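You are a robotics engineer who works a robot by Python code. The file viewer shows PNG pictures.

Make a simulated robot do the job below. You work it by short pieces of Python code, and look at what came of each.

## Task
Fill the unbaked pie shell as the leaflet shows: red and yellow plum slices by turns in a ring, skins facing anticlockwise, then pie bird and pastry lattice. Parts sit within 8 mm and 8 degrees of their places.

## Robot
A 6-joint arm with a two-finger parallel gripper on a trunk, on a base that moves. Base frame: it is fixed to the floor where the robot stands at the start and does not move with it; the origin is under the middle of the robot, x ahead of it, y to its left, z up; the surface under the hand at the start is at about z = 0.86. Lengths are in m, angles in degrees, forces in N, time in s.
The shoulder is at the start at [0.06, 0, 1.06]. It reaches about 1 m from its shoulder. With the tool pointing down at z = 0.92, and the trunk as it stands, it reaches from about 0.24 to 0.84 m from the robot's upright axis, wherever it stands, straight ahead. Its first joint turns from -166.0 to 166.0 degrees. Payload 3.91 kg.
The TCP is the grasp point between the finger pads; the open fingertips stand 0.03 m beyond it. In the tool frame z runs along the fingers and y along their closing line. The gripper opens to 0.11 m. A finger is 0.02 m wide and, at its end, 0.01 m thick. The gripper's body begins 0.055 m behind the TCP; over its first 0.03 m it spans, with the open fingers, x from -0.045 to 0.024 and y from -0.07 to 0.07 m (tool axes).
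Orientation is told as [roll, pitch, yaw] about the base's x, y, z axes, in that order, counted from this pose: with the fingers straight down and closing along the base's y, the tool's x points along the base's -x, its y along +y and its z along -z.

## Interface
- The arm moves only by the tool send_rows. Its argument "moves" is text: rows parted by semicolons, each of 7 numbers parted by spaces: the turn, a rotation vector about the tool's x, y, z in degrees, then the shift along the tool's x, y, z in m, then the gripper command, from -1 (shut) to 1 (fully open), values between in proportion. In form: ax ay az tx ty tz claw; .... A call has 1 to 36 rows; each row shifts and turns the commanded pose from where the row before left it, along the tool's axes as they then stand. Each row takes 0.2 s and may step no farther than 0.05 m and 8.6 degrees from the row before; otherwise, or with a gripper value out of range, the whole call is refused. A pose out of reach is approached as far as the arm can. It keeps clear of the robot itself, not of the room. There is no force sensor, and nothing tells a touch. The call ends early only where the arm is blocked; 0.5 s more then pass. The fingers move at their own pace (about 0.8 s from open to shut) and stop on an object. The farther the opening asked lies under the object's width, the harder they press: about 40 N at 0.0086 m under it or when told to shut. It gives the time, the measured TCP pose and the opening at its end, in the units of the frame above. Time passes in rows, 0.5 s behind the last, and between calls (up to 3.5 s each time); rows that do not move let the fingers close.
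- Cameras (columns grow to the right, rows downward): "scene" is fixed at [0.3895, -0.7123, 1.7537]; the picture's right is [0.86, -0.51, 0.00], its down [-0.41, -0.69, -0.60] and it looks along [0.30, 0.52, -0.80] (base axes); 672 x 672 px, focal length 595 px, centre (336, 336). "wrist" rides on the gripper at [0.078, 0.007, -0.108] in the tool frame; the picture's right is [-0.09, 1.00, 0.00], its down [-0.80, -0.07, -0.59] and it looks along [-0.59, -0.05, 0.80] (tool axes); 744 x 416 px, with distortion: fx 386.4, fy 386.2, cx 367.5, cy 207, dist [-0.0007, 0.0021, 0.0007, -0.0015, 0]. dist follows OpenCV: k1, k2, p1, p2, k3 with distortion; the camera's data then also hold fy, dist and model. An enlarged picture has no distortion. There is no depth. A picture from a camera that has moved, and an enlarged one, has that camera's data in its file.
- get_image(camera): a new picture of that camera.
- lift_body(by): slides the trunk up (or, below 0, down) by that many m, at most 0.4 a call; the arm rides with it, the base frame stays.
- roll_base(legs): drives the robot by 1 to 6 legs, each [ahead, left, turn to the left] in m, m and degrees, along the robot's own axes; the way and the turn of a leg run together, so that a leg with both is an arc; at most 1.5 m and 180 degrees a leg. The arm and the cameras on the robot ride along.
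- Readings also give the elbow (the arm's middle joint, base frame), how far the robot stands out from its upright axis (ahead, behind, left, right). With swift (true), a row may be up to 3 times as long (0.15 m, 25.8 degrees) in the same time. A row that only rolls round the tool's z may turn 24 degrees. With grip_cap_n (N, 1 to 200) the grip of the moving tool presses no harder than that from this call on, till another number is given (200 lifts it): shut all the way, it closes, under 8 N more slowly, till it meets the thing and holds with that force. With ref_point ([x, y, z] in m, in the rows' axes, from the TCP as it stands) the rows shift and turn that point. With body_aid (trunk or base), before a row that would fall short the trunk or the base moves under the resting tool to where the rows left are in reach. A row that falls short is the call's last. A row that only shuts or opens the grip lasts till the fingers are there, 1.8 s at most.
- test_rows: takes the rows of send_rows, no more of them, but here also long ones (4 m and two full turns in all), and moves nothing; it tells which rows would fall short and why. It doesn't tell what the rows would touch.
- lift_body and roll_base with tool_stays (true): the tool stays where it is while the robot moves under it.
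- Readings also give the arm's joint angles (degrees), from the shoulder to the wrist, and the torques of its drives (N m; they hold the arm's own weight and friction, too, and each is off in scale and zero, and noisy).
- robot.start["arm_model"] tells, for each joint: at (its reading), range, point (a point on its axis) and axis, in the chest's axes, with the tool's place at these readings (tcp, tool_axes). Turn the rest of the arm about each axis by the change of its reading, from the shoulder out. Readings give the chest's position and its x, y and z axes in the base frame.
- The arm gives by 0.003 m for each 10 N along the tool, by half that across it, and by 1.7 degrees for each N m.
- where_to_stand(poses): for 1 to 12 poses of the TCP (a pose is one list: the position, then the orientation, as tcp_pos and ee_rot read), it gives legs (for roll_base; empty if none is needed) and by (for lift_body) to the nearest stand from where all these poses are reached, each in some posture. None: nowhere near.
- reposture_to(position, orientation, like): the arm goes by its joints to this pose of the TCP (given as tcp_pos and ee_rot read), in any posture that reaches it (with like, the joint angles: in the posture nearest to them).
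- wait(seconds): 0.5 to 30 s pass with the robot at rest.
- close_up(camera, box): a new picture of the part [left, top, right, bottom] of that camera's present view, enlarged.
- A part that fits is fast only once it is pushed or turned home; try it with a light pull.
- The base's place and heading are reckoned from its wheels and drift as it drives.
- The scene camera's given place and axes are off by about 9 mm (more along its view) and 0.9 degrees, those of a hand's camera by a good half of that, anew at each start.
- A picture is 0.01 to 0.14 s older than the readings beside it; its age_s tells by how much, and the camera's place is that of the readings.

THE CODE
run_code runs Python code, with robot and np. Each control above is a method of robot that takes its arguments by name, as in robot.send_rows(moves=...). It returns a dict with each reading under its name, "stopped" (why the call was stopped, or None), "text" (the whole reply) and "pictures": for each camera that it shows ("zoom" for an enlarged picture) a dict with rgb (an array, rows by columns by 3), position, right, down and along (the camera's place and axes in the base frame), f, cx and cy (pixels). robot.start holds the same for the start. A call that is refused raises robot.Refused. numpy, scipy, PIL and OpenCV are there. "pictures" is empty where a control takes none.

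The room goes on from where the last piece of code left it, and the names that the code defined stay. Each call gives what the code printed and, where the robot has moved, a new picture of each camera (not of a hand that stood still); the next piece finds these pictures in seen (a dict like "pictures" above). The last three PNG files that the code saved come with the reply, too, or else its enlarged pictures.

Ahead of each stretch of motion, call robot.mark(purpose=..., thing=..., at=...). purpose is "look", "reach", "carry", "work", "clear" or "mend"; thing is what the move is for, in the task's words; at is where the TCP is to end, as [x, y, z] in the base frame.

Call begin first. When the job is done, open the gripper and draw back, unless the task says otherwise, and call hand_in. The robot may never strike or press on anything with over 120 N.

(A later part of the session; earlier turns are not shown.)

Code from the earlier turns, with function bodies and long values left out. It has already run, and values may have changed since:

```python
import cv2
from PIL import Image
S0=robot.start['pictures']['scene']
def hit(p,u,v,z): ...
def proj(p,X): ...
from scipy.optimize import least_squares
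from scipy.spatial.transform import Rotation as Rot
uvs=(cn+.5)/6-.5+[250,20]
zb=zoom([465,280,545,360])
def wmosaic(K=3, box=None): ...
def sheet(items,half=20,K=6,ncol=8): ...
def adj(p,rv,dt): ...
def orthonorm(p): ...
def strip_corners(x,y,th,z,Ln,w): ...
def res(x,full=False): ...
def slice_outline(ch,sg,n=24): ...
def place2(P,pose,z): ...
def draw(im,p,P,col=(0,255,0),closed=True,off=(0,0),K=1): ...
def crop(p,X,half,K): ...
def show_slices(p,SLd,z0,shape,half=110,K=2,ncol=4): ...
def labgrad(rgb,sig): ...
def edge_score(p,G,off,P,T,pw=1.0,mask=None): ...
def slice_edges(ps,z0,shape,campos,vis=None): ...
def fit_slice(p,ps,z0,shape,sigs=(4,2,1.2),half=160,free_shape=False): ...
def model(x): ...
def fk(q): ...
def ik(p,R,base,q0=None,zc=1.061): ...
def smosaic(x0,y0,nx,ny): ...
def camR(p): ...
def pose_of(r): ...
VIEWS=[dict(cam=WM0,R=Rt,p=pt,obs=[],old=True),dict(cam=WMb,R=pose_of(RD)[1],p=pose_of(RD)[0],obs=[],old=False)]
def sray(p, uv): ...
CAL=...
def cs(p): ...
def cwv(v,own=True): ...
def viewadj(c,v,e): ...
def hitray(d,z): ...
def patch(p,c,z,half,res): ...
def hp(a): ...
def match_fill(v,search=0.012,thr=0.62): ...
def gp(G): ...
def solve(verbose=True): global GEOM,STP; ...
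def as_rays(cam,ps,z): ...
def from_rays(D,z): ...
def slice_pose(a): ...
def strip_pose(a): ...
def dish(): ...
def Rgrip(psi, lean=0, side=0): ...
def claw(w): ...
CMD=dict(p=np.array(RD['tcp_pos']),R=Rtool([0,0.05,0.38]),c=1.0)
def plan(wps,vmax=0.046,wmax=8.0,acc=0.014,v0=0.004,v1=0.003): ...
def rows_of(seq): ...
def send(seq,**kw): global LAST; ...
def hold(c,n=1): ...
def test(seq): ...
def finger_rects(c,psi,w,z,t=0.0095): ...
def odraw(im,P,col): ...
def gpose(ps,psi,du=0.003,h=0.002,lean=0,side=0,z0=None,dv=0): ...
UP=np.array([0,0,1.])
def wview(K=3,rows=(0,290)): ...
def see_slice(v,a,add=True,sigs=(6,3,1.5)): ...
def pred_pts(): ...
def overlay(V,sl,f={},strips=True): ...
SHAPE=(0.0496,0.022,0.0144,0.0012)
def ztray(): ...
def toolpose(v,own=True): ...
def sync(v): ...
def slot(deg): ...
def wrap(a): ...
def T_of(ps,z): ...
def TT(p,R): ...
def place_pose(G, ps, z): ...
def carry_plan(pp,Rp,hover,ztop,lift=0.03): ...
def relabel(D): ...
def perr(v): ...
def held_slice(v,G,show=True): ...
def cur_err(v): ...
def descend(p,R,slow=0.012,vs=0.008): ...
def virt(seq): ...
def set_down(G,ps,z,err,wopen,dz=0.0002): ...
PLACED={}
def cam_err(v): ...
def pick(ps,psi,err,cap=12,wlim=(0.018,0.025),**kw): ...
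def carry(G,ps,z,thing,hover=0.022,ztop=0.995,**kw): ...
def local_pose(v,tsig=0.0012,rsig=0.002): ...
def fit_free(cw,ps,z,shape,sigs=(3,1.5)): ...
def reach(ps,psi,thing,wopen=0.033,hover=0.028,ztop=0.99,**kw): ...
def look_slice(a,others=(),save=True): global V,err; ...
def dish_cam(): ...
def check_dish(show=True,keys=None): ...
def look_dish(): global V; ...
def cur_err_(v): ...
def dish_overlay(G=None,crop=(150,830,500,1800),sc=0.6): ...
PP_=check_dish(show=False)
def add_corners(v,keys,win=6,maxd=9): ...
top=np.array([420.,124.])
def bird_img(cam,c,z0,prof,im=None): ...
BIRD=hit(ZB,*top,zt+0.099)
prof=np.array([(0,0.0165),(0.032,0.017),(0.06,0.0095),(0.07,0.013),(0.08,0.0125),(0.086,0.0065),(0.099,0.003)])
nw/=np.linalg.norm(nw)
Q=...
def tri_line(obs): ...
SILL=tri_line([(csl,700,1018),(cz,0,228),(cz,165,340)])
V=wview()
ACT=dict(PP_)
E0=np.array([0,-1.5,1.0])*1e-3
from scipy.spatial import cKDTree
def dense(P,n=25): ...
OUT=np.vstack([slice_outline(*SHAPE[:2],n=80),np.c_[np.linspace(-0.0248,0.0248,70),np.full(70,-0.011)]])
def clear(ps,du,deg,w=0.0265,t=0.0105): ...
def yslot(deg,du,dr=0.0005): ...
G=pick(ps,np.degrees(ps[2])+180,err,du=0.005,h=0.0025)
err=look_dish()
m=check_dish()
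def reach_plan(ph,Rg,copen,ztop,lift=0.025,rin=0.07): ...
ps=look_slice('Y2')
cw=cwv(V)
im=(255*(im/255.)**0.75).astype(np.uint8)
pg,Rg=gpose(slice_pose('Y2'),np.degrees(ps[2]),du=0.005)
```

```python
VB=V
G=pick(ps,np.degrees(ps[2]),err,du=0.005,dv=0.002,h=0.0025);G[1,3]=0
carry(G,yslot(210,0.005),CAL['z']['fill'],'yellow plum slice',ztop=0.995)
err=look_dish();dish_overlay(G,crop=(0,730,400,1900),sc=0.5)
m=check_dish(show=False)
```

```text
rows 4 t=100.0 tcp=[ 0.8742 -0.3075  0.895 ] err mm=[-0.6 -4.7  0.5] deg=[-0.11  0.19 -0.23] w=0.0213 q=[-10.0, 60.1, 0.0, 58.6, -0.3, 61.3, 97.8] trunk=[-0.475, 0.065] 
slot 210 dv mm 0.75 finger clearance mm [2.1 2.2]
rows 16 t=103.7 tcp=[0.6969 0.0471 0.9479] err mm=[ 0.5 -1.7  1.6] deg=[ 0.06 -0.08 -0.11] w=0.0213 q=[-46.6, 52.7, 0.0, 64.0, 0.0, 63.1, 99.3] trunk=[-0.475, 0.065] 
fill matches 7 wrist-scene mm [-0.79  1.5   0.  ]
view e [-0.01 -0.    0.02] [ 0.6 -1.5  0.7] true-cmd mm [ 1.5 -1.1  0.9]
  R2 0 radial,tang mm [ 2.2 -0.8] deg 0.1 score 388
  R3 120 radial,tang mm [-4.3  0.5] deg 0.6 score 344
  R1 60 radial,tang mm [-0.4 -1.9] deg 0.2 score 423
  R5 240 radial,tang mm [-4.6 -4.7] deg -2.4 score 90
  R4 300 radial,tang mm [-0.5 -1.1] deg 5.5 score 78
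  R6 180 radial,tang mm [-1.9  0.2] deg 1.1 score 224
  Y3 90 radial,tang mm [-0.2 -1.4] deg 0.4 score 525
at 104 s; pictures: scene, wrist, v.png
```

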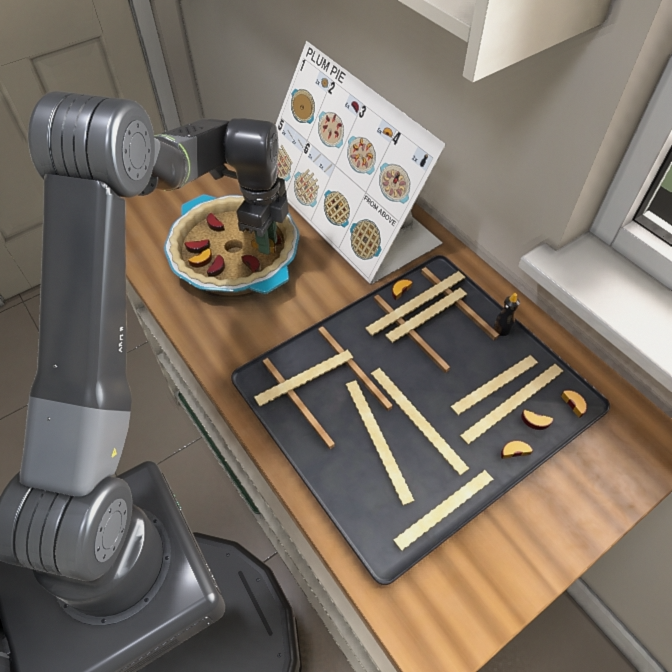

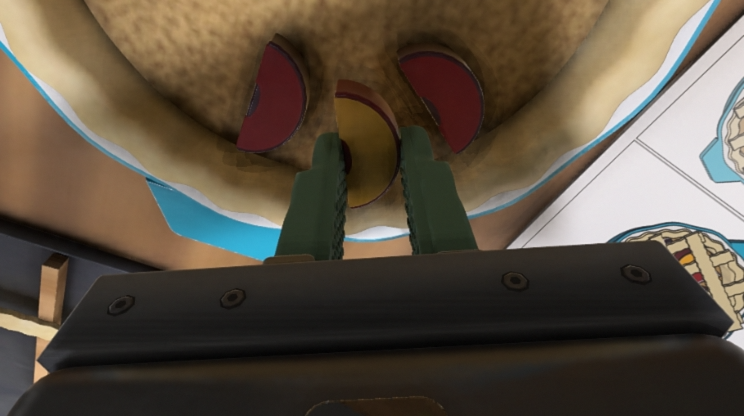

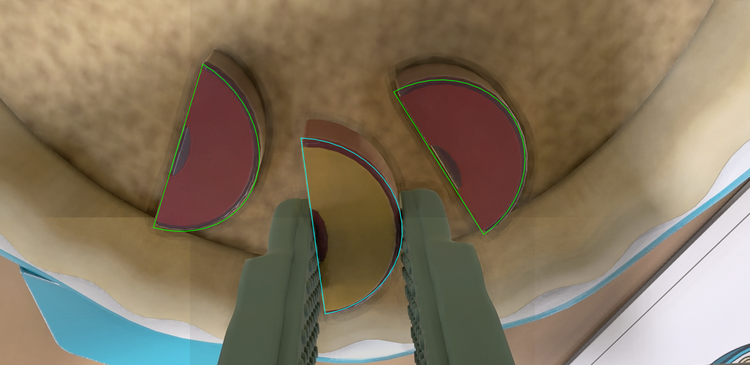

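```python
set_down(G,yslot(210,0.005),CAL['z']['fill'],err,0.026);PLACED['Y2']=210
S1=cs(S0)
def model(x):
    R=Rot.from_euler('yz',[x[0],x[1]]).as_matrix();o=np.array([x[3],x[4],x[2]]);w,h=0.42,x[6]
    return np.array([o+R@[0,0,h],o+R@[0,-w,h],o+R@[0,-w,0],o])
s=least_squares(lambda x:(proj(S1,model(x))-uvs).ravel(),[0.5,0.1,0.862,0.8,0.3,0.4,0.3]);LEAF=model(s.x);print(LEAF.round(4))
def boxpts(x0,x1,y0,y1,z0,z1,st=0.003):
    g=np.stack(np.meshgrid(*[np.linspace(a,b,int((b-a)/st)+2) for a,b in ((x0,x1),(y0,y1),(z0,z1))]),-1).reshape(-1,3)
    m=(np.isclose(g[:,0],x0)|np.isclose(g[:,0],x1)|np.isclose(g[:,1],y0)|np.isclose(g[:,1],y1)|np.isclose(g[:,2],z0)|np.isclose(g[:,2],z1));return g[m]
def cylpts(r,z0,z1):
    t,z=np.meshgrid(np.linspace(0,2*np.pi,60),np.arange(z0,z1,0.005));return np.c_[r*np.cos(t).ravel(),r*np.sin(t).ravel(),z.ravel()]
def hand(w):
    H=dict(body=boxpts(-.024,.024,-.056,.056,-.106,-.054),conn=boxpts(-.046,-.02,-.015,.015,-.093,-.055),cam=boxpts(.062,.106,-.012,.026,-.15,-.096),wrist=np.vstack([cylpts(.042,-.15,-.1),cylpts(.065,-.27,-.15)]))
    f=np.vstack([boxpts(-.01,.01,w/2,w/2+.0105,0.007,.03,.0015),boxpts(-.0105,.0105,w/2,w/2+.016,-.045,.007,.002),boxpts(-.013,.013,w/2-.002,w/2+.017,-.055,-.04,.002)])
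    H['fing']=np.vstack([f,f*[1,-1,1]]);return H
def d_leaf(P):
    o=LEAF[2];a=LEAF[3]-o;b=LEAF[1]-o;la,lb=np.linalg.norm(a),np.linalg.norm(b);a/=la;b/=lb;n=np.cross(a,b);n*=np.sign(n[0])
    Q=P-o;u,v,w=Q@a,Q@b,Q@n
    return np.sqrt((u-np.clip(u,0,la))**2+(v-np.clip(v,0,lb))**2+(w-np.clip(w,0,0.008))**2)
def d_sill(P):
    n=P@nw;dz=P[:,2]-np.clip(P[:,2],0.95,0.982);return np.minimum(np.hypot(np.maximum(SILL[0]-n,0),dz),1.057-n)
def d_bird(P,c=None,z0=None):
    c=BIRD if c is None else c;z0=ztray() if z0 is None else z0
    hh=np.linspace(0,0.099,100);rr=np.interp(hh,prof[:,0],prof[:,1]);r_=np.hypot(P[:,0]-c[0],P[:,1]-c[1]);h_=P[:,2]-z0
    return np.sqrt(np.maximum(r_[:,None]-rr,0)**2+(h_[:,None]-hh)**2).min(1)
def clearance(p,R,w,fn):
    return {a:round(float(fn(p+P@R.T).min())*1e3,1) for a,P in hand(w).items()}
ps=slice_pose('Y1')
for ln,h in ((0,0.0085),(-6,0.0092),(-10,0.0098)):
    pg,Rg=gpose(ps,np.degrees(ps[2]),du=0.005,h=h,lean=ln);print(ln,clearance(pg,Rg,0.03,d_leaf))
ps=slice_pose('Y4');pg,Rg=gpose(ps,np.degrees(ps[2])+180,du=0.005,h=0.0025);print('Y4',clearance(pg,Rg,0.033,d_sill),ik(pg+UP*0.07,Rg,(0.1729,-0.3564,0.3)))
```

```text
slot 210 dv mm 0.75 finger clearance mm [2.1 2.2]
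rows 5 t=105.0 tcp=[0.6971 0.0477 0.9267] err mm=[ 2.2 -0.7  2.1] deg=[ 0.    0.   -0.11] w=0.0261 q=[-46.7, 54.3, 0.0, 64.9, 0.0, 60.8, 99.4] trunk=[-0.475, 0.065] 
[[ 0.9574  0.3304  1.1234]
 [ 0.9911 -0.0883  1.1234]
 [ 0.8418 -0.1003  0.8643]
 [ 0.808   0.3183  0.8643]]
0 {'body': 0.0, 'conn': 23.4, 'cam': 93.8, 'wrist': 15.4, 'fing': 12.5}
-6 {'body': 5.7, 'conn': 25.3, 'cam': 101.8, 'wrist': 30.9, 'fing': 14.5}
-10 {'body': 11.7, 'conn': 26.2, 'cam': 106.5, 'wrist': 39.2, 'fing': 15.2}
Y4 {'body': 19.1, 'conn': 56.0, 'cam': 77.2, 'wrist': 40.8, 'fing': 43.1} (array([ 7.13954505e+00,  7.74170093e+01,  0.00000000e+00,  9.95646523e+00,
       -4.62165468e-02,  9.26571490e+01, -9.22151171e+01]), np.float64(7.676725921612615e-10))
at 105 s; pictures: scene, wrist
```

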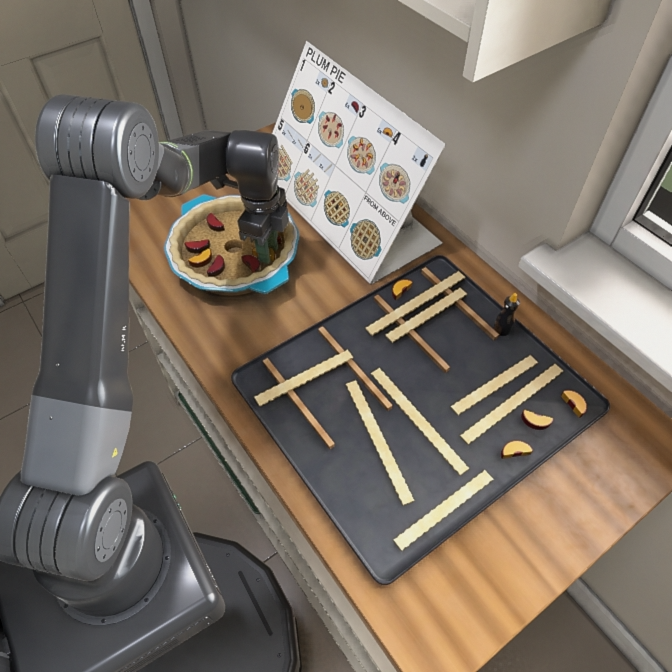

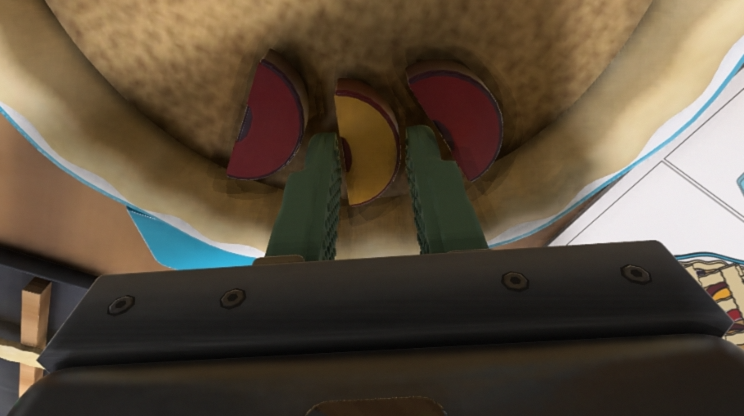

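```python
def path_clear(seq,w,fns):
    H=np.vstack([P[::2] for P in hand(w).values()]);out=[]
    for fn in fns: out.append(round(min(float(fn(p+E0+H@R.T).min()) for p,R,c in seq)*1e3,1))
    return out
ps=slice_pose('Y1');KW=dict(du=0.005,h=0.0093,lean=-8)
pg,Rg=gpose(ps,np.degrees(ps[2]),**KW)
seq=reach_plan(pg+UP*0.022-E0,Rg,claw(0.030),0.995);pc=path_clear(seq,0.03,[d_leaf]);print(pc,test(seq))
assert pc[0]>10
robot.mark(purpose='reach',thing='yellow plum slice',at=pg.tolist());send(seq)
ps=look_slice('Y1',save=False)
cw=cwv(V);im=overlay(V,['Y1'],{'Y1':slice_pose('Y1')});im=(255*(im/255.)**0.7).astype(np.uint8)
for F in finger_rects(pg+Rg[:,2]*0.03,np.degrees(ps[2]),0.030,ztray()+0.007,0.0105): draw(im,cw,F,(255,255,0))
Q=np.linspace(LEAF[2],LEAF[1],30)[:12];draw(im,cw,Q,(255,0,0),closed=False)
Image.fromarray(im[0:800,750:1900]).resize((805,560),Image.LANCZOS).save('v.png')
```

```text
[9.8] every row is in reach
Traceback (most recent call last):
  File "code52", line 8, in <module>
    assert pc[0]>10
           ^^^^^^^^
AssertionError
at 105 s; pictures: scene, wrist
```

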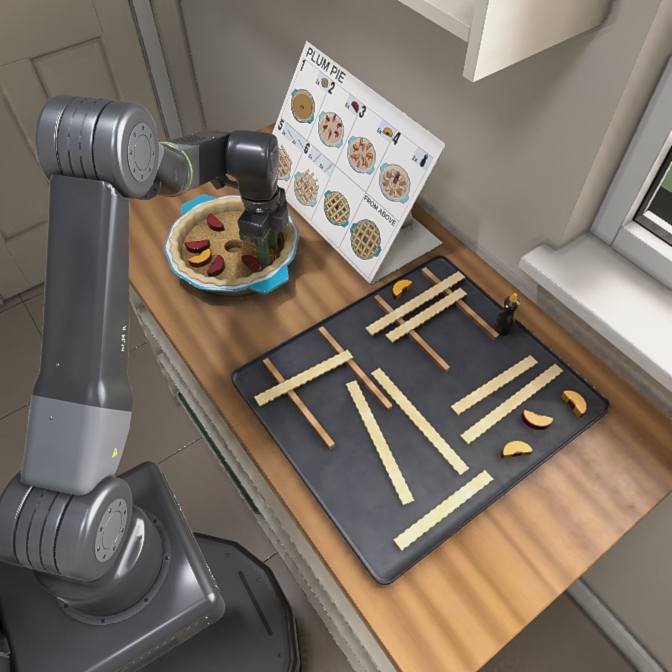

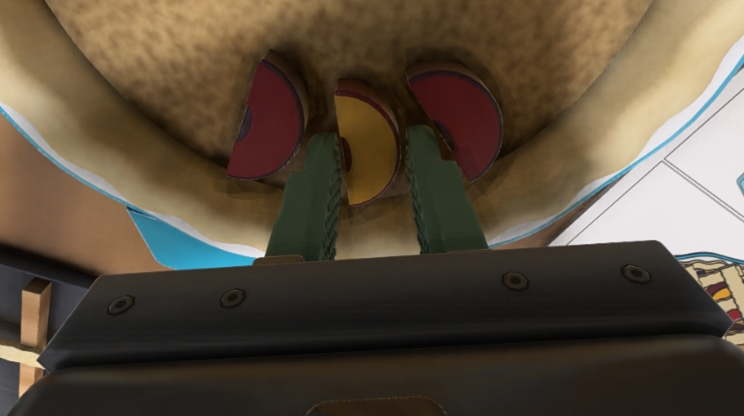

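```python
def reach_plan(ph,Rg,copen,ztop,lift=0.025,rin=0.07,bz=0.03):
    p0=CMD['p'];a=np.r_[p0[:2],max(ztop,p0[2]+lift+0.012)];b=np.r_[ph[:2],max(ztop-0.02,ph[2]+bz)]
    seq=plan([dict(p=p0+UP*lift,R=CMD['R'],v=0.022),dict(p=a,r=a[2]-p0[2]-lift,r2=0.08),dict(p=b,R=Rg,r=rin,r2=b[2]-ph[2],kt=0.6),dict(p=ph)])
    i0=[i for i,s_ in enumerate(seq) if np.linalg.norm((s_[0]-p0)[:2])>0.05][0]
    return [(p,R,CMD['c'] if i<i0 else copen) for i,(p,R,c) in enumerate(seq)]
seq=reach_plan(pg+UP*0.022-E0,Rg,claw(0.030),1.005,rin=0.04,bz=0.08)
print([path_clear([s_],0.03,[d_leaf])[0] for s_ in seq],test(seq))
assert path_clear(seq,0.03,[d_leaf])[0]>13
robot.mark(purpose='reach',thing='yellow plum slice',at=pg.tolist());send(seq)
ps=look_slice('Y1',save=False)
cw=cwv(V);im=overlay(V,['Y1'],{'Y1':slice_pose('Y1')});im=(255*(im/255.)**0.7).astype(np.uint8)
for F in finger_rects(pg+Rg[:,2]*0.03,np.degrees(ps[2]),0.030,ztray()+0.007,0.0105): draw(im,cw,F,(255,255,0))
Q=np.linspace(LEAF[2],LEAF[1],30)[:12];draw(im,cw,Q,(255,0,0),closed=False)
Image.fromarray(im[0:800,750:1900]).resize((805,560),Image.LANCZOS).save('v.png')
```

```text
[116.0, 121.6, 127.2, 133.0, 128.4, 117.3, 103.7, 89.9, 76.5, 63.2, 49.8, 35.8, 23.9, 15.8, 14.4, 14.5, 14.6] every row is in reach
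rows 17 t=108.9 tcp=[ 0.8832 -0.1449  0.9234] err mm=[ 1.1 -2.1  0.2] deg=[-0.12  0.07  0.02] w=0.03 q=[-23.5, 59.2, 0.0, 55.6, -1.6, 57.3, 10.0] trunk=[-0.475, 0.065] 
Y1 wrist-scene mm [0.71 1.36] deg 0.07 score 315
view e [-0.01 -0.   -0.01] [-0.6 -1.3 -0.2] true-cmd mm [-0.1 -2.7  0.2]
at 109 s; pictures: scene, wrist, v.png
```

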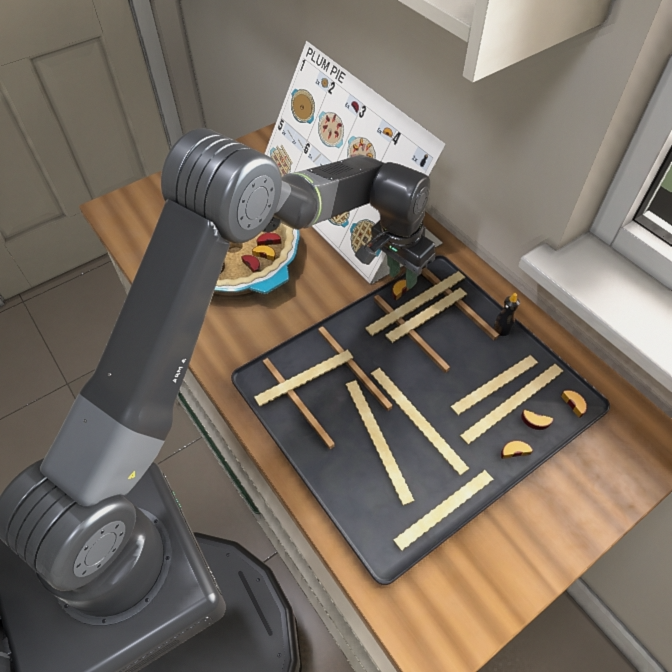

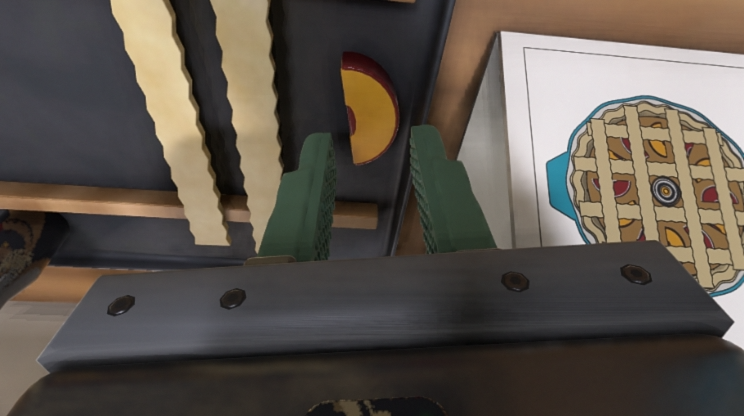

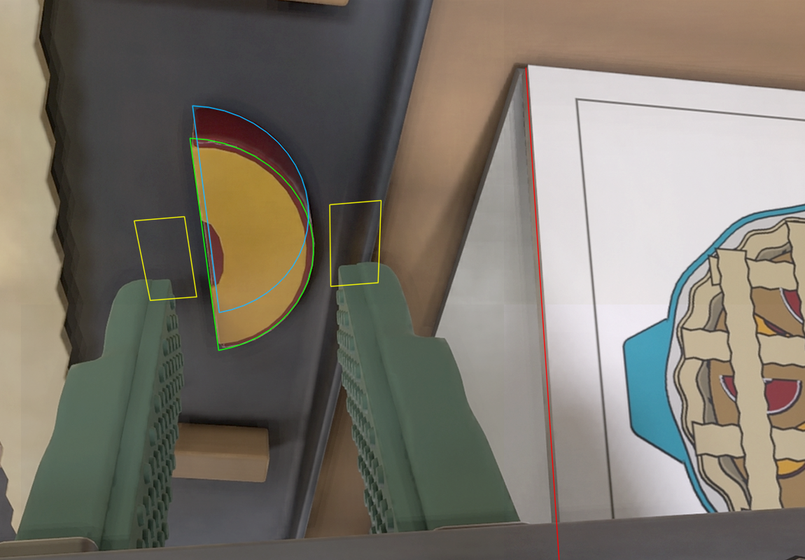

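```python
G=pick(ps,np.degrees(ps[2]),err,**KW)
t=yslot(330,0.005-0.0005);pp,Rp=place_pose(G,t,CAL['z']['fill'])
seq=carry_plan(pp-E0,Rp,0.022,1.01,lift=0.07);print([path_clear([s_],0.022,[d_leaf])[0] for s_ in seq])
assert path_clear(seq,0.022,[d_leaf])[0]>12
carry(G,t,CAL['z']['fill'],'yellow plum slice',ztop=1.01,lift=0.07)
err=look_dish();dish_overlay(G,crop=(0,730,400,1900),sc=0.5)
m=check_dish(show=False,keys=['R6','Y2','R5','R3'])
```

```text
rows 4 t=110.9 tcp=[ 0.8824 -0.1445  0.9032] err mm=[ 0.1 -3.   1.4] deg=[ 0.02  0.32 -0.12] w=0.0214 q=[-23.6, 60.9, 0.0, 55.8, -1.5, 55.5, 10.0] trunk=[-0.475, 0.065] 
slot 330 dv mm -0.5 finger clearance mm [1.4 1.5]
[13.5, 17.3, 18.0, 20.0, 18.7, 24.4, 36.7, 53.5, 70.4, 87.6, 105.1, 122.9, 139.1, 146.0, 142.7, 136.3, 132.9]
rows 17 t=114.8 tcp=[0.6767 0.1735 0.9545] err mm=[ 0.5 -2.   1.7] deg=[-0.28  0.12 -0.31] w=0.0214 q=[-54.6, 58.3, 0.0, 51.4, 1.9, 62.8, -13.1] trunk=[-0.475, 0.065] 
fill matches 6 wrist-scene mm [-0.73  1.03  0.  ]
view e [-0.    0.02 -0.06] [ 0.6 -1.2  0.5] true-cmd mm [ 0.4 -1.7  0.7]
  R3 120 radial,tang mm [-4.3  0.5] deg 0.6 score 270
  R5 240 radial,tang mm [0.  1.4] deg -2.3 score 421
  R6 180 radial,tang mm [-1.3 -0.1] deg 0.1 score 353
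  Y2 210 radial,tang mm [-0.1  0.8] deg 0.3 score 490
at 115 s; pictures: scene, wrist, v.png
```

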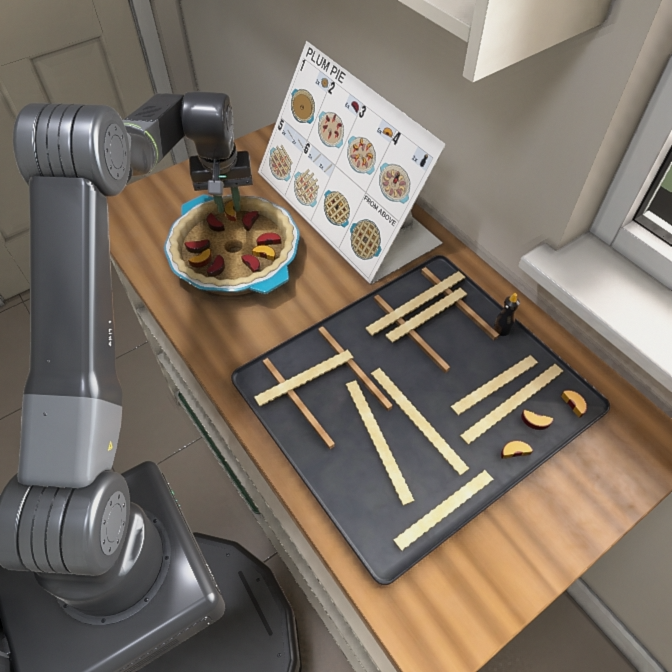

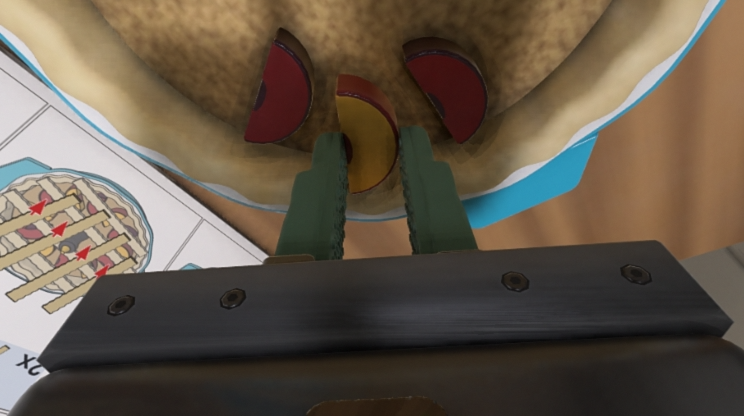

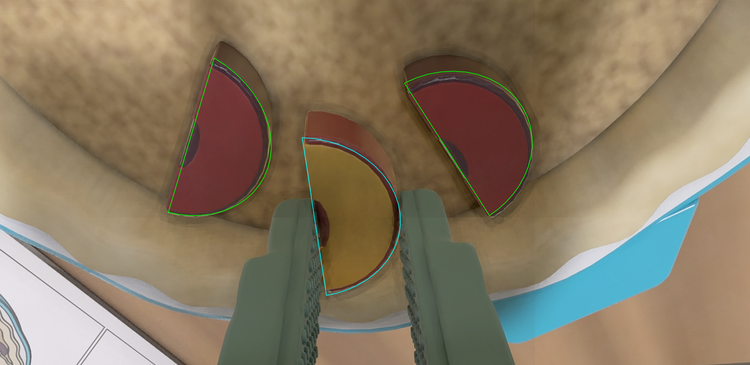

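```python
for a in ('R5','R6'): ACT[a]=m[a]
set_down(G,yslot(330,0.0045,dr=0.001),CAL['z']['fill'],err,0.0255);PLACED['Y1']=330
E0=np.array([0,-1.8,1.0])*1e-3
ps=slice_pose('Y6');reach(ps,np.degrees(ps[2]),'yellow plum slice',wopen=0.032,du=0.006,h=0.0025)
ps=look_slice('Y6',save=False)
cw=cwv(V);im=overlay(V,['Y6'],{'Y6':slice_pose('Y6')});im=(255*(im/255.)**0.75).astype(np.uint8)
def foot_img(a,w,du,z,dv=0):
    cw=cwv(V);im=overlay(V,[a],{a:slice_pose(a)});im=(255*(im/255.)**0.75).astype(np.uint8);ps=slice_pose(a)
    for F in finger_rects(place2(np.array([[du,dv]]),ps,0)[0],np.degrees(ps[2]),w,z,0.0105): draw(im,cw,F,(255,255,0))
    Image.fromarray(im[100:700,750:1500]).resize((500,400),Image.LANCZOS).save('v.png')
foot_img('Y6',0.032,0.006,ztray()+0.003)
```

```text
slot 330 dv mm -0.5 finger clearance mm [1.7 1.7]
rows 5 t=116.3 tcp=[0.675  0.175  0.9327] err mm=[-1.1 -1.2  1.4] deg=[-0.09  0.04 -0.01] w=0.025 q=[-54.6, 59.7, 0.0, 52.2, 2.0, 60.3, -13.5] trunk=[-0.475, 0.065] 
rows 22 t=121.7 tcp=[ 0.852  -0.5213  0.9242] err mm=[ 1.9 -1.3  1.5] deg=[ 0.14 -0.17  0.08] w=0.0322 q=[9.5, 57.2, 0.0, 59.2, 0.2, 63.4, 13.8] trunk=[-0.475, 0.065] 
Y6 wrist-scene mm [ 1.01 -0.44] deg 0.06 score 420
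view e [ 0.    0.   -0.01] [-1.   0.4 -0.1] true-cmd mm [-0.6 -1.   1.5]
at 122 s; pictures: scene, wrist, v.png
```

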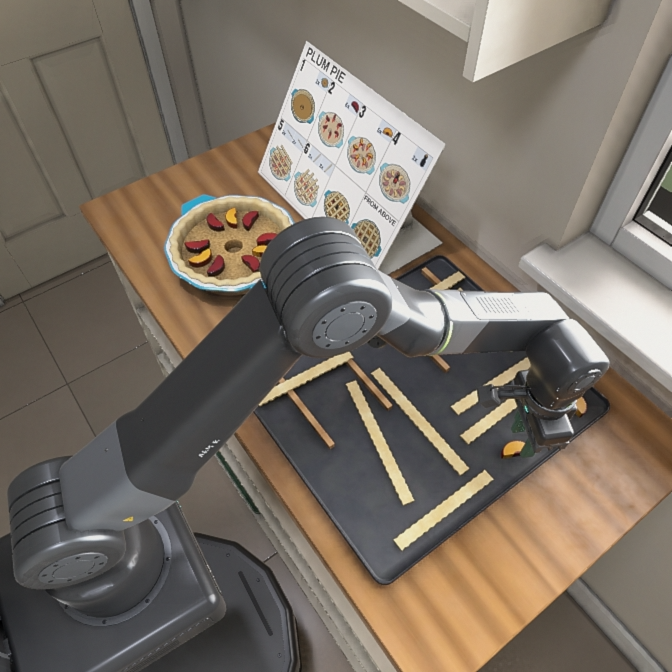

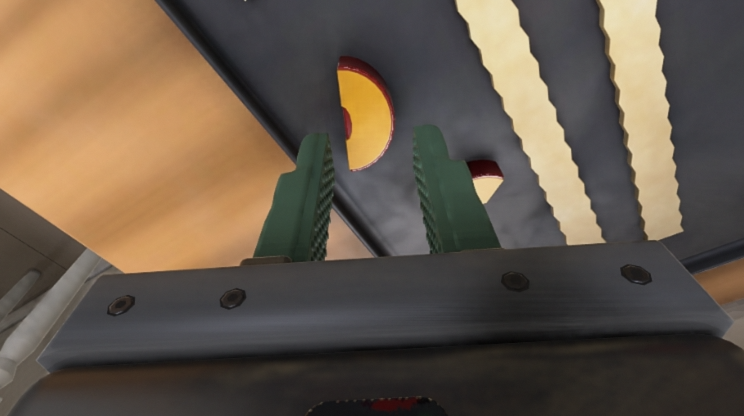

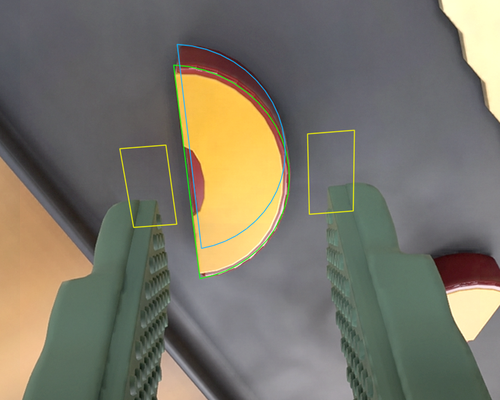

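```python
m=check_dish(show=False,keys=['R2','Y1','R4','R1']);ACT.update(m)
G=pick(ps,np.degrees(ps[2]),err,du=0.0055,h=0.003)
carry(G,yslot(270,0.0055,dr=0.001),CAL['z']['fill'],'yellow plum slice')
err=look_dish();dish_overlay(G,crop=(0,730,400,1900),sc=0.5)
```

```text
R2 0 radial,tang mm [ 2.1 -0.8] deg 0.3 score 397
  R1 60 radial,tang mm [-0.5 -1.8] deg 0.2 score 450
  R4 300 radial,tang mm [ 1.  -0.4] deg -0.4 score 381
  Y1 330 radial,tang mm [ 1.3 -0.4] deg 0.4 score 497
rows 4 t=124.0 tcp=[ 0.8505 -0.5229  0.8935] err mm=[ 0.2 -2.3 -1.1] deg=[0.17 0.14 0.12] w=0.0211 q=[9.6, 59.5, 0.0, 59.7, 0.3, 60.8, 13.6] trunk=[-0.475, 0.065] 
slot 270 dv mm 0.5 finger clearance mm [1.4 1.2]
rows 22 t=129.6 tcp=[0.7269 0.1197 0.9477] err mm=[ 1.5 -0.5  0.9] deg=[ 0.21 -0.07 -0.41] w=0.0211 q=[-49.0, 61.2, 0.0, 46.4, 0.0, 72.2, 42.1] trunk=[-0.475, 0.065] 
fill matches 2 wrist-scene mm [-1.63  0.49  0.  ]
few matches
at 130 s; pictures: scene, wrist, v.png
```

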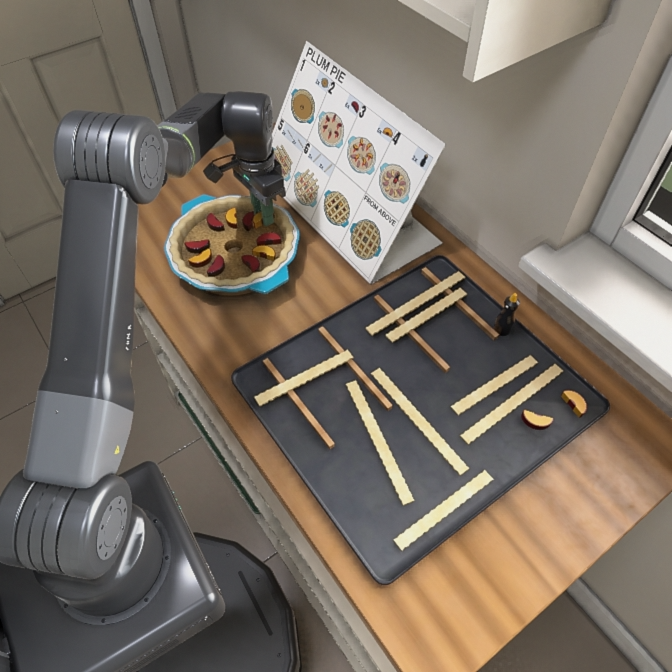

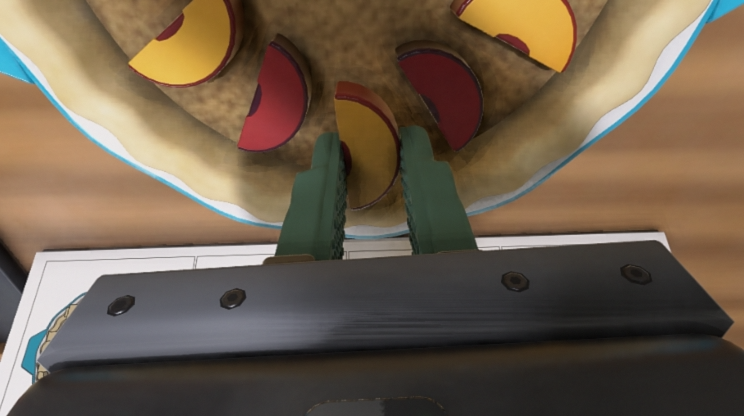

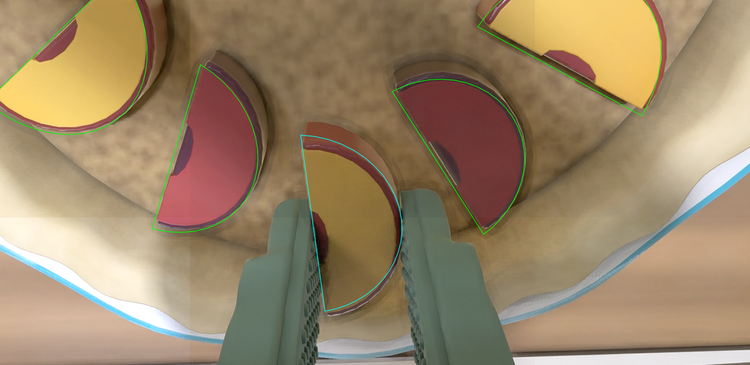

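```python
def held_fit(G):
    T=TT(*toolpose(V))@np.linalg.inv(G);ps0=np.array([T[0,3],T[1,3],np.arctan2(T[1,0],T[0,0])]);cw=cwv(V)
    ps,z,sc=fit_free(cw,ps0,T[2,3],SHAPE,sigs=(6,3,1.5))
    print('held: dz',round((z-T[2,3])*1e3,1),'du,dv',(Rot.from_euler('z',-ps0[2]).apply(np.r_[(ps-ps0)[:2],0])[:2]*1e3).round(1),'deg',np.degrees(ps[2]-ps0[2]).round(1),round(sc))
    ps,_,sc=fit_slice(cw,ps0,T[2,3],SHAPE,sigs=(6,3,1.5),half=330)
    d=Rot.from_euler('z',-ps0[2]).apply(np.r_[(ps-ps0)[:2],0])[:2]
    print('   fixed z: du,dv',(d*1e3).round(1),'deg',np.degrees(ps[2]-ps0[2]).round(1),round(sc));return d
def nb_shift(keys):
    cw=cwv(V);D=[]
    for a in keys:
        q=ACT[a];ps,_,sc=fit_slice(cw,q,CAL['z']['fill'],SHAPE,sigs=(6,3,1.5),half=330);D.append((ps-q)[:2]);print(a,(D[-1]*1e3).round(1),np.degrees(ps[2]-q[2]).round(1),round(sc))
    return np.r_[np.mean(D,0),0]
d=held_fit(G);sft=nb_shift(['R5','R4']);print(err,cam_err(V),cam_err(V)-sft)
```

```text
held: dz 2.1 du,dv [ 0.7 -0. ] deg 0.5 214
   fixed z: du,dv [ 1.5 -0.2] deg 0.5 179
R5 [-1.6 -0.2] 1.9 244
R4 [-1.7 -0.2] 0.0 171
[ 0.00025165 -0.00099867  0.0007025 ] [-5.18187757e-04  5.68692401e-05 -7.47578761e-05] [ 1.16302896e-03  2.45039409e-04 -7.47578761e-05]
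at 130 s; pictures: none, as the robot has not moved
```

```python
G[0,3]-=0.0007;G[2,3]-=0.0012
set_down(G,yslot(270,0.005,dr=0.0012),CAL['z']['fill'],np.array([0.9,0,0.6])*1e-3,0.0255);PLACED['Y6']=270
ps=slice_pose('Y5');reach(ps,np.degrees(ps[2])+180,'yellow plum slice',wopen=0.032,du=0.0055,h=0.003)
ps=look_slice('Y5',save=False);foot_img('Y5',0.032,0.0055,ztray()+0.003)
m=check_dish(show=False,keys=['R2','Y1','R4','R1','Y6','R5'])
```

```text
slot 270 dv mm 0.5 finger clearance mm [1.3 1.1]
rows 5 t=131.3 tcp=[0.7241 0.1173 0.9253] err mm=[ 0.1 -1.   1.1] deg=[ 0.    0.   -0.01] w=0.025 q=[-49.0, 62.4, 0.0, 47.8, 0.0, 69.8, 41.7] trunk=[-0.475, 0.065] 
rows 21 t=136.7 tcp=[ 0.9037 -0.4962  0.9252] err mm=[ 0.  -1.4  2. ] deg=[ 0.14 -0.01 -0.13] w=0.0323 q=[6.7, 62.5, 0.0, 47.4, 0.1, 69.9, 44.6] trunk=[-0.475, 0.065] 
Y5 wrist-scene mm [0.56 1.05] deg 0.05 score 404
view e [-0.01  0.   -0.  ] [-0.6 -1.   0.1] true-cmd mm [-1.8 -0.9  3.1]
  R2 0 radial,tang mm [ 2.1 -0.8] deg 0.3 score 396
  R1 60 radial,tang mm [-0.5 -1.8] deg 0.2 score 449
  R5 240 radial,tang mm [0.7 1.1] deg -2.0 score 398
  R4 300 radial,tang mm [ 1.  -0.4] deg -0.4 score 381
  Y1 330 radial,tang mm [ 1.3 -0.4] deg 0.4 score 496
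  Y6 270 radial,tang mm [ 1.4 -0.2] deg 0.1 score 481
at 137 s; pictures: scene, wrist, v.png
```

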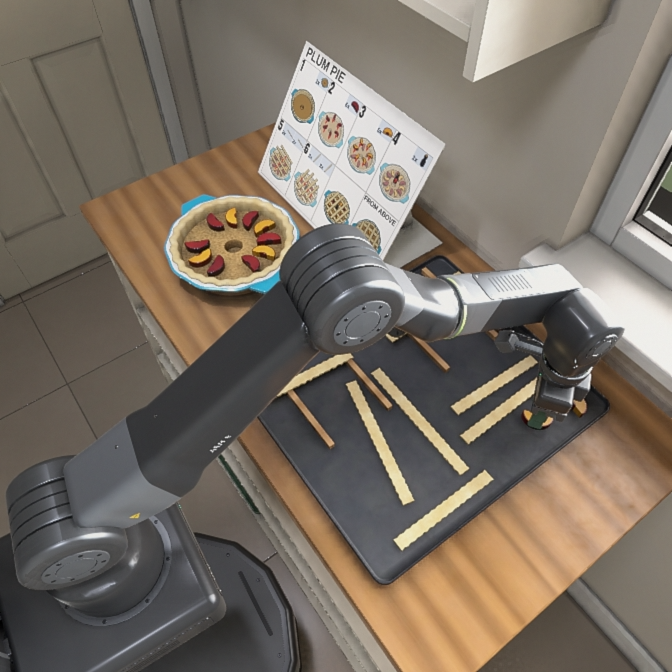

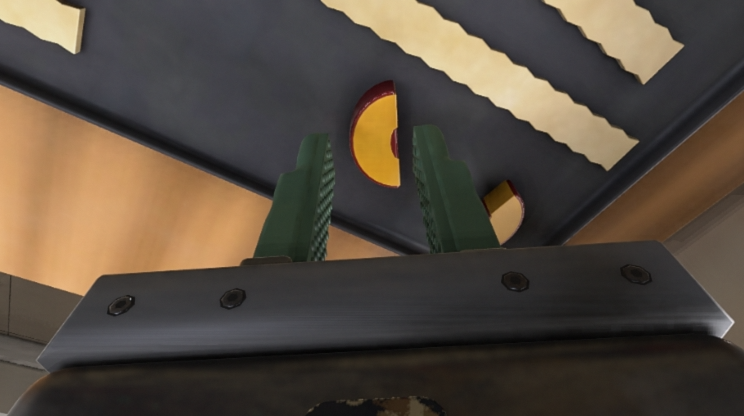

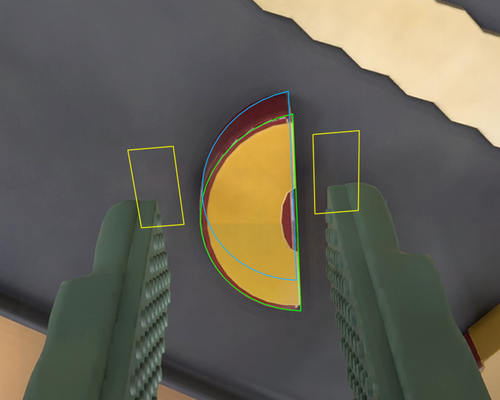

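```python
ACT.update(m)
def zblend(err,prior=0.0012):
    e=err.copy();e[2]=(err[2]+(V['p'][2]-CMD['p'][2])+1.5*prior)/3.5;return e
G=pick(ps,np.degrees(ps[2])+180,zblend(err),du=0.0055,h=0.003)
carry(G,yslot(30,0.0055,dr=0.001),CAL['z']['fill'],'yellow plum slice')
err=look_dish();dish_overlay(G,crop=(100,830,400,1900),sc=0.5)
d=held_fit(G);print(err,V['p']-CMD['p'])
```

```text
rows 4 t=139.1 tcp=[ 0.9045 -0.4979  0.8948] err mm=[-0.9 -2.2  0.6] deg=[-0.01 -0.14 -0.18] w=0.0211 q=[6.7, 64.9, 0.0, 47.7, 0.0, 67.1, 44.6] trunk=[-0.475, 0.065] 
slot 30 dv mm -1.5 finger clearance mm [1.7 1.8]
rows 23 t=144.8 tcp=[0.6022 0.1695 0.9475] err mm=[ 0.  -1.4  0.7] deg=[-0.2   0.1  -0.11] w=0.0211 q=[-60.3, 56.0, 0.0, 57.4, 0.0, 66.8, 113.2] trunk=[-0.475, 0.065] 
few matches
held: dz 2.9 du,dv [ 1.9 -0.6] deg 1.6 201
   fixed z: du,dv [ 0.6 -0.1] deg -0.3 173
[-0.00020951 -0.00108761  0.00094907] [ 1.76505712e-05 -1.39406795e-03  6.84739760e-04]
at 145 s; pictures: scene, wrist, v.png
```

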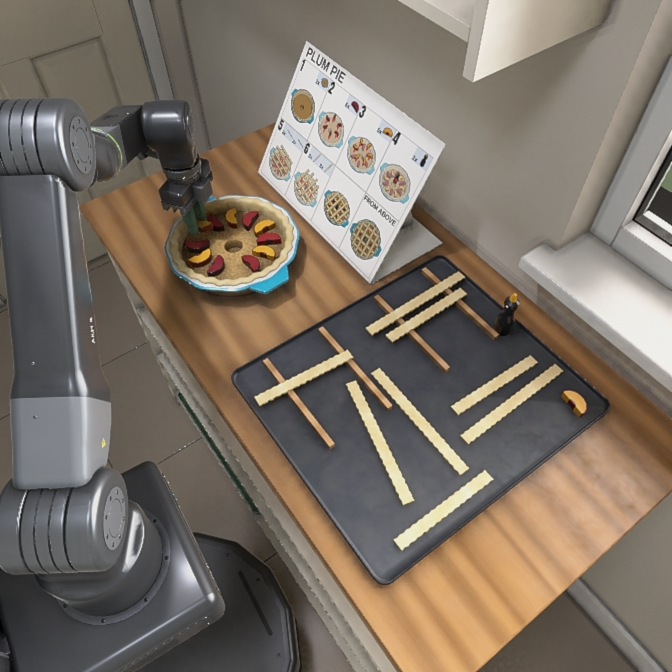

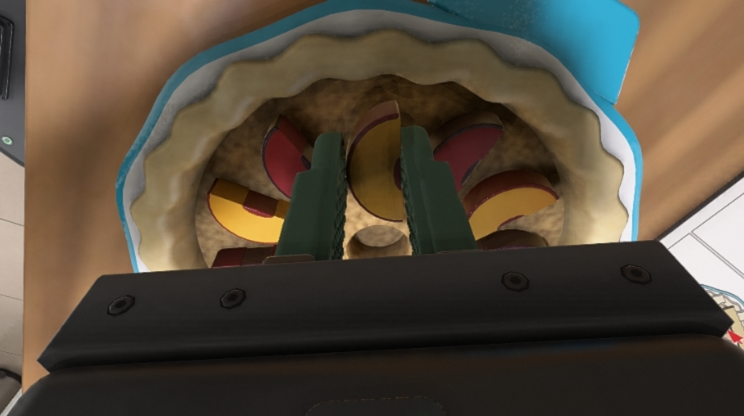

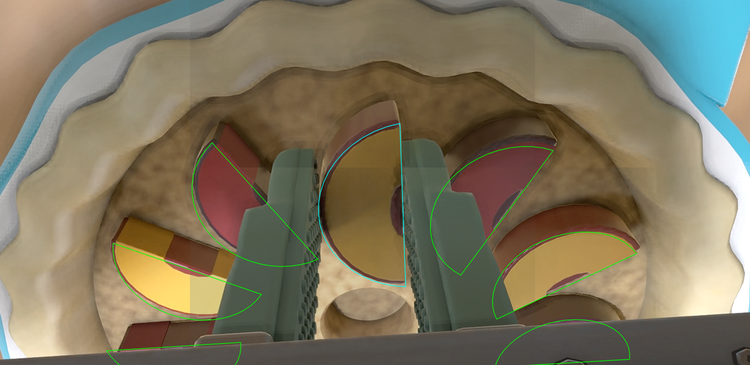

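```python
set_down(G,yslot(30,0.0055,dr=0.001),CAL['z']['fill'],err,0.0255);PLACED['Y5']=30
ps=slice_pose('Y4');KW=dict(du=0.005,h=0.003);psi=np.degrees(ps[2])+180
pg,Rg=gpose(ps,psi,**KW)
seq=reach_plan(pg+UP*0.026-E0,Rg,claw(0.031),0.99);pc=path_clear(seq,0.031,[d_leaf,d_sill,d_bird]);t=test(seq);print(pc,t)
assert min(pc)>14 and t=='every row is in reach'
robot.mark(purpose='reach',thing='yellow plum slice',at=pg.tolist());send(seq)
ps=look_slice('Y4',save=False);foot_img('Y4',0.031,0.005,ztray()+0.003)
m=check_dish(show=False)
```

```text
slot 30 dv mm -1.5 finger clearance mm [1.7 1.8]
rows 5 t=146.1 tcp=[0.6018 0.1691 0.9247] err mm=[-0.6 -1.1 -0.4] deg=[ 0.14 -0.02 -0.21] w=0.0251 q=[-60.2, 57.4, 0.0, 58.4, 0.0, 64.0, 113.1] trunk=[-0.475, 0.065] 
[94.6, 19.1, 60.0] every row is in reach
rows 27 t=152.0 tcp=[ 0.9904 -0.5139  0.924 ] err mm=[ 0.7 -2.3  2.8] deg=[ 0.2  -0.02  0.02] w=0.0312 q=[7.4, 78.5, 0.0, 13.6, 0.1, 87.7, -92.3] trunk=[-0.475, 0.065] 
Y4 wrist-scene mm [ 0.54 -0.79] deg -0.18 score 315
view e [0.   0.   0.02] [-0.5  0.7  0.2] true-cmd mm [-0.4 -4.6  3.4]
  R2 0 radial,tang mm [ 2.2 -0.8] deg 0.2 score 387
  R3 120 radial,tang mm [-4.3  0.5] deg 0.5 score 373
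  R1 60 radial,tang mm [-0.6 -1.9] deg 0.7 score 440
  R5 240 radial,tang mm [0.7 1.1] deg -2.0 score 401
  R4 300 radial,tang mm [ 1.  -0.4] deg -0.4 score 381
  R6 180 radial,tang mm [-2.1 -0. ] deg 0.1 score 361
  Y3 90 radial,tang mm [-0.2 -1.4] deg 0.5 score 553
  Y2 210 radial,tang mm [0.  0.8] deg 0.3 score 487
  Y1 330 radial,tang mm [ 1.3 -0.4] deg 0.4 score 496
  Y6 270 radial,tang mm [ 1.4 -0.2] deg 0.1 score 482
  Y5 30 radial,tang mm [ 2.1 -3.1] deg 0.2 score 533
at 152 s; pictures: scene, wrist, v.png
```

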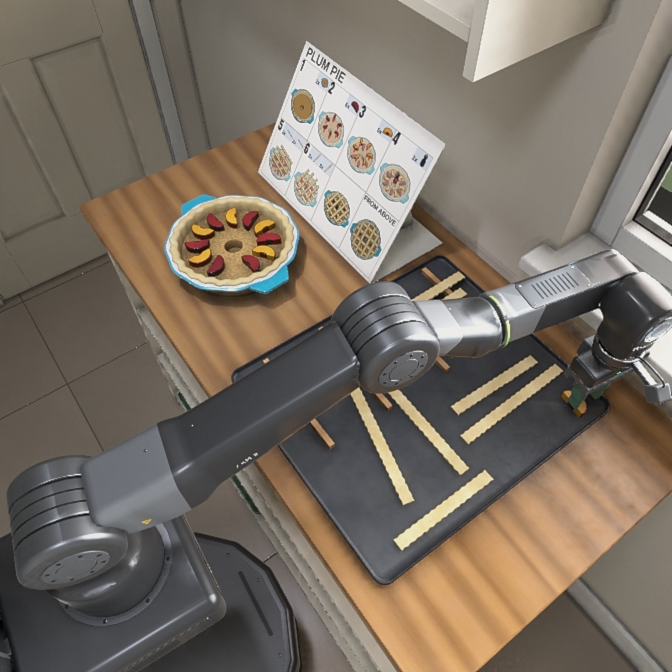

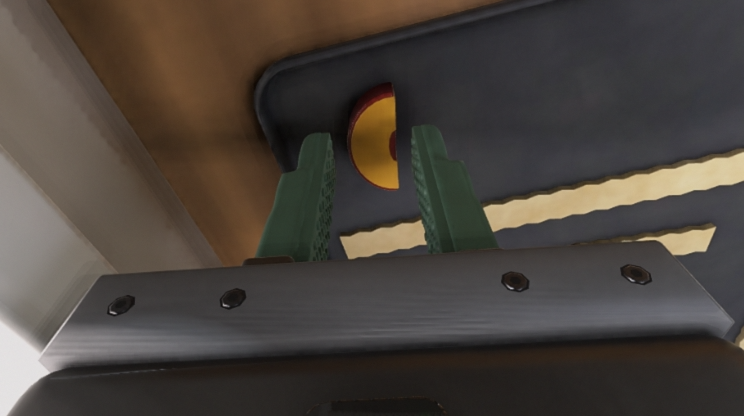

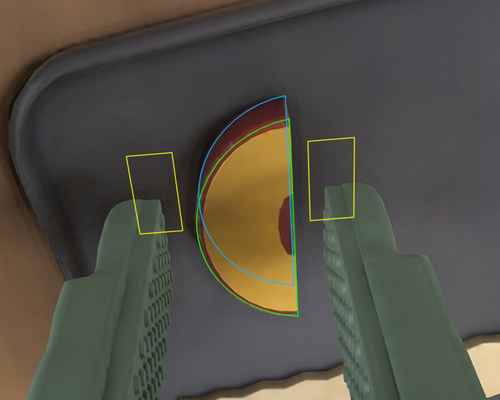

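```python
ACT.update(m)
G=pick(ps,np.degrees(ps[2])+180,zblend(err,0.002),**KW)
t=yslot(150,0.005,dr=0.0003);pp,Rp=place_pose(G,t,CAL['z']['fill'])
seq=carry_plan(pp-E0,Rp,0.022,0.99);pc=path_clear(seq,0.022,[d_leaf,d_sill,d_bird]);print(pc);assert min(pc)>12
carry(G,t,CAL['z']['fill'],'yellow plum slice',ztop=0.99)
err=look_dish();dish_overlay(G,crop=(100,830,400,1900),sc=0.5)
d=held_fit(G);print(err,V['p']-CMD['p'])
```

```text
rows 4 t=154.5 tcp=[ 0.9906 -0.5129  0.8948] err mm=[ 0.6 -4.   1.2] deg=[0.11 0.09 0.1 ] w=0.0212 q=[7.2, 80.2, 0.0, 14.7, 0.1, 85.2, -92.2] trunk=[-0.475, 0.065] 
slot 150 dv mm 0.25 finger clearance mm [1.5 1.3]
[120.8, 18.5, 74.2]
rows 22 t=159.2 tcp=[0.6207 0.035  0.95  ] err mm=[ 0.4 -3.1  3.2] deg=[-0.19  0.08  0.19] w=0.0212 q=[-51.7, 45.9, 0.0, 77.4, -0.1, 56.7, -15.6] trunk=[-0.475, 0.065] 
few matches
held: dz 3.1 du,dv [ 1.  -0.5] deg 1.4 219
   fixed z: du,dv [-0.4 -0.1] deg -0.5 196
[ 0.00023589 -0.00201054  0.00182296] [ 0.0003747  -0.00305707  0.00318474]
at 159 s; pictures: scene, wrist, v.png
```

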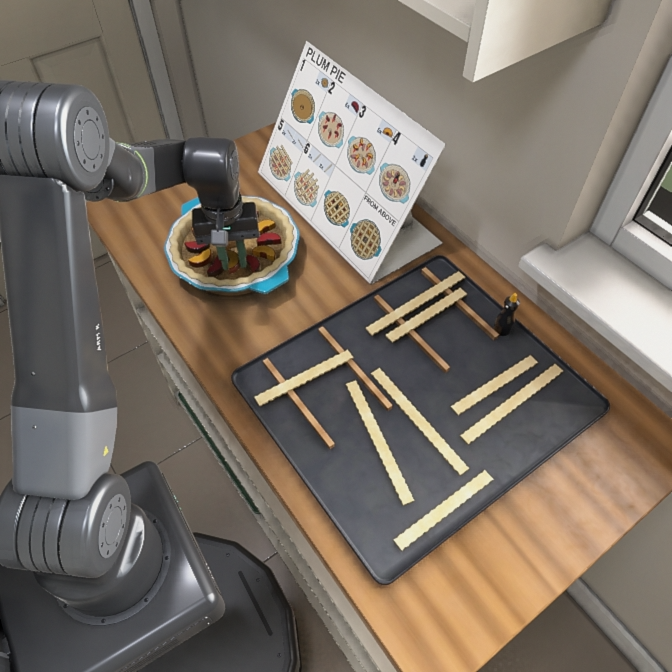

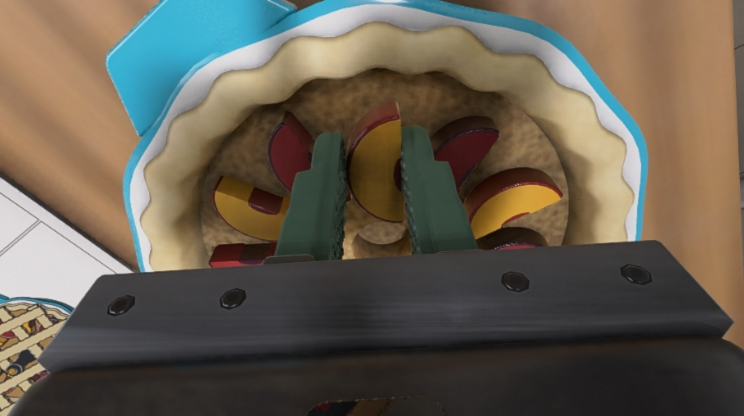

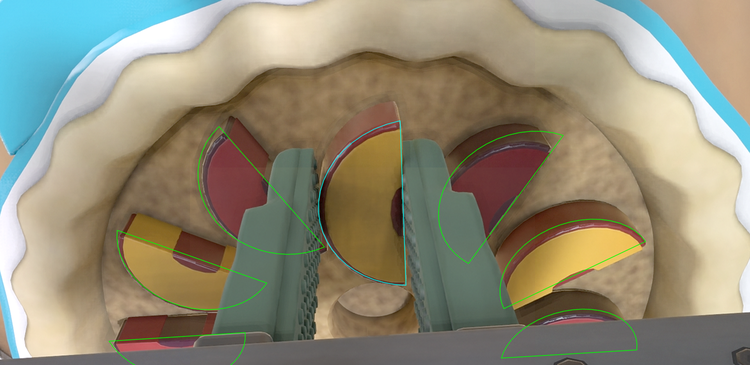

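```python
sft=nb_shift(['Y2','Y3']);print(cam_err(V)-sft)
cb=cwv(VB);ZB=cs(zb)
prof=np.array([(0,0.0168),(0.031,0.0172),(0.060,0.0095),(0.069,0.013),(0.080,0.0125),(0.086,0.0065),(0.099,0.003)])
BIRD=hit(ZB,*top,ztray()+0.099)
a=bird_img(ZB,BIRD,ztray(),prof)[80:520,200:520]
b=cv2.resize(bird_img(cb,BIRD,ztray(),prof)[300:870,1680:2232],None,fx=440/570,fy=440/570,interpolation=cv2.INTER_AREA)
c,phi=dish();cw=cwv(VIEWS[1]);im=(255*(cw['rgb']/255.)**0.7).astype(np.uint8);t=np.linspace(0,2*np.pi,90)
for dz,col in ((0,(255,255,0)),(0.020,(0,255,0)),(0.024,(0,255,255))): draw(im,cw,np.c_[c[0]+0.0186*np.cos(t),c[1]+0.0186*np.sin(t),np.full(90,c[2]-dz)],col)
h_=cv2.resize(im[0:176,1810:2050],None,fx=2.5,fy=2.5,interpolation=cv2.INTER_CUBIC)
Image.fromarray(np.hstack([a,b,h_])).save('v.png')
```

```text
Y2 [-0.1  0.9] 0.0 192
Y3 [-0.5  1.2] -0.4 358
[ 0.00085575 -0.00243138  0.00210712]
at 159 s; pictures: v.png
```

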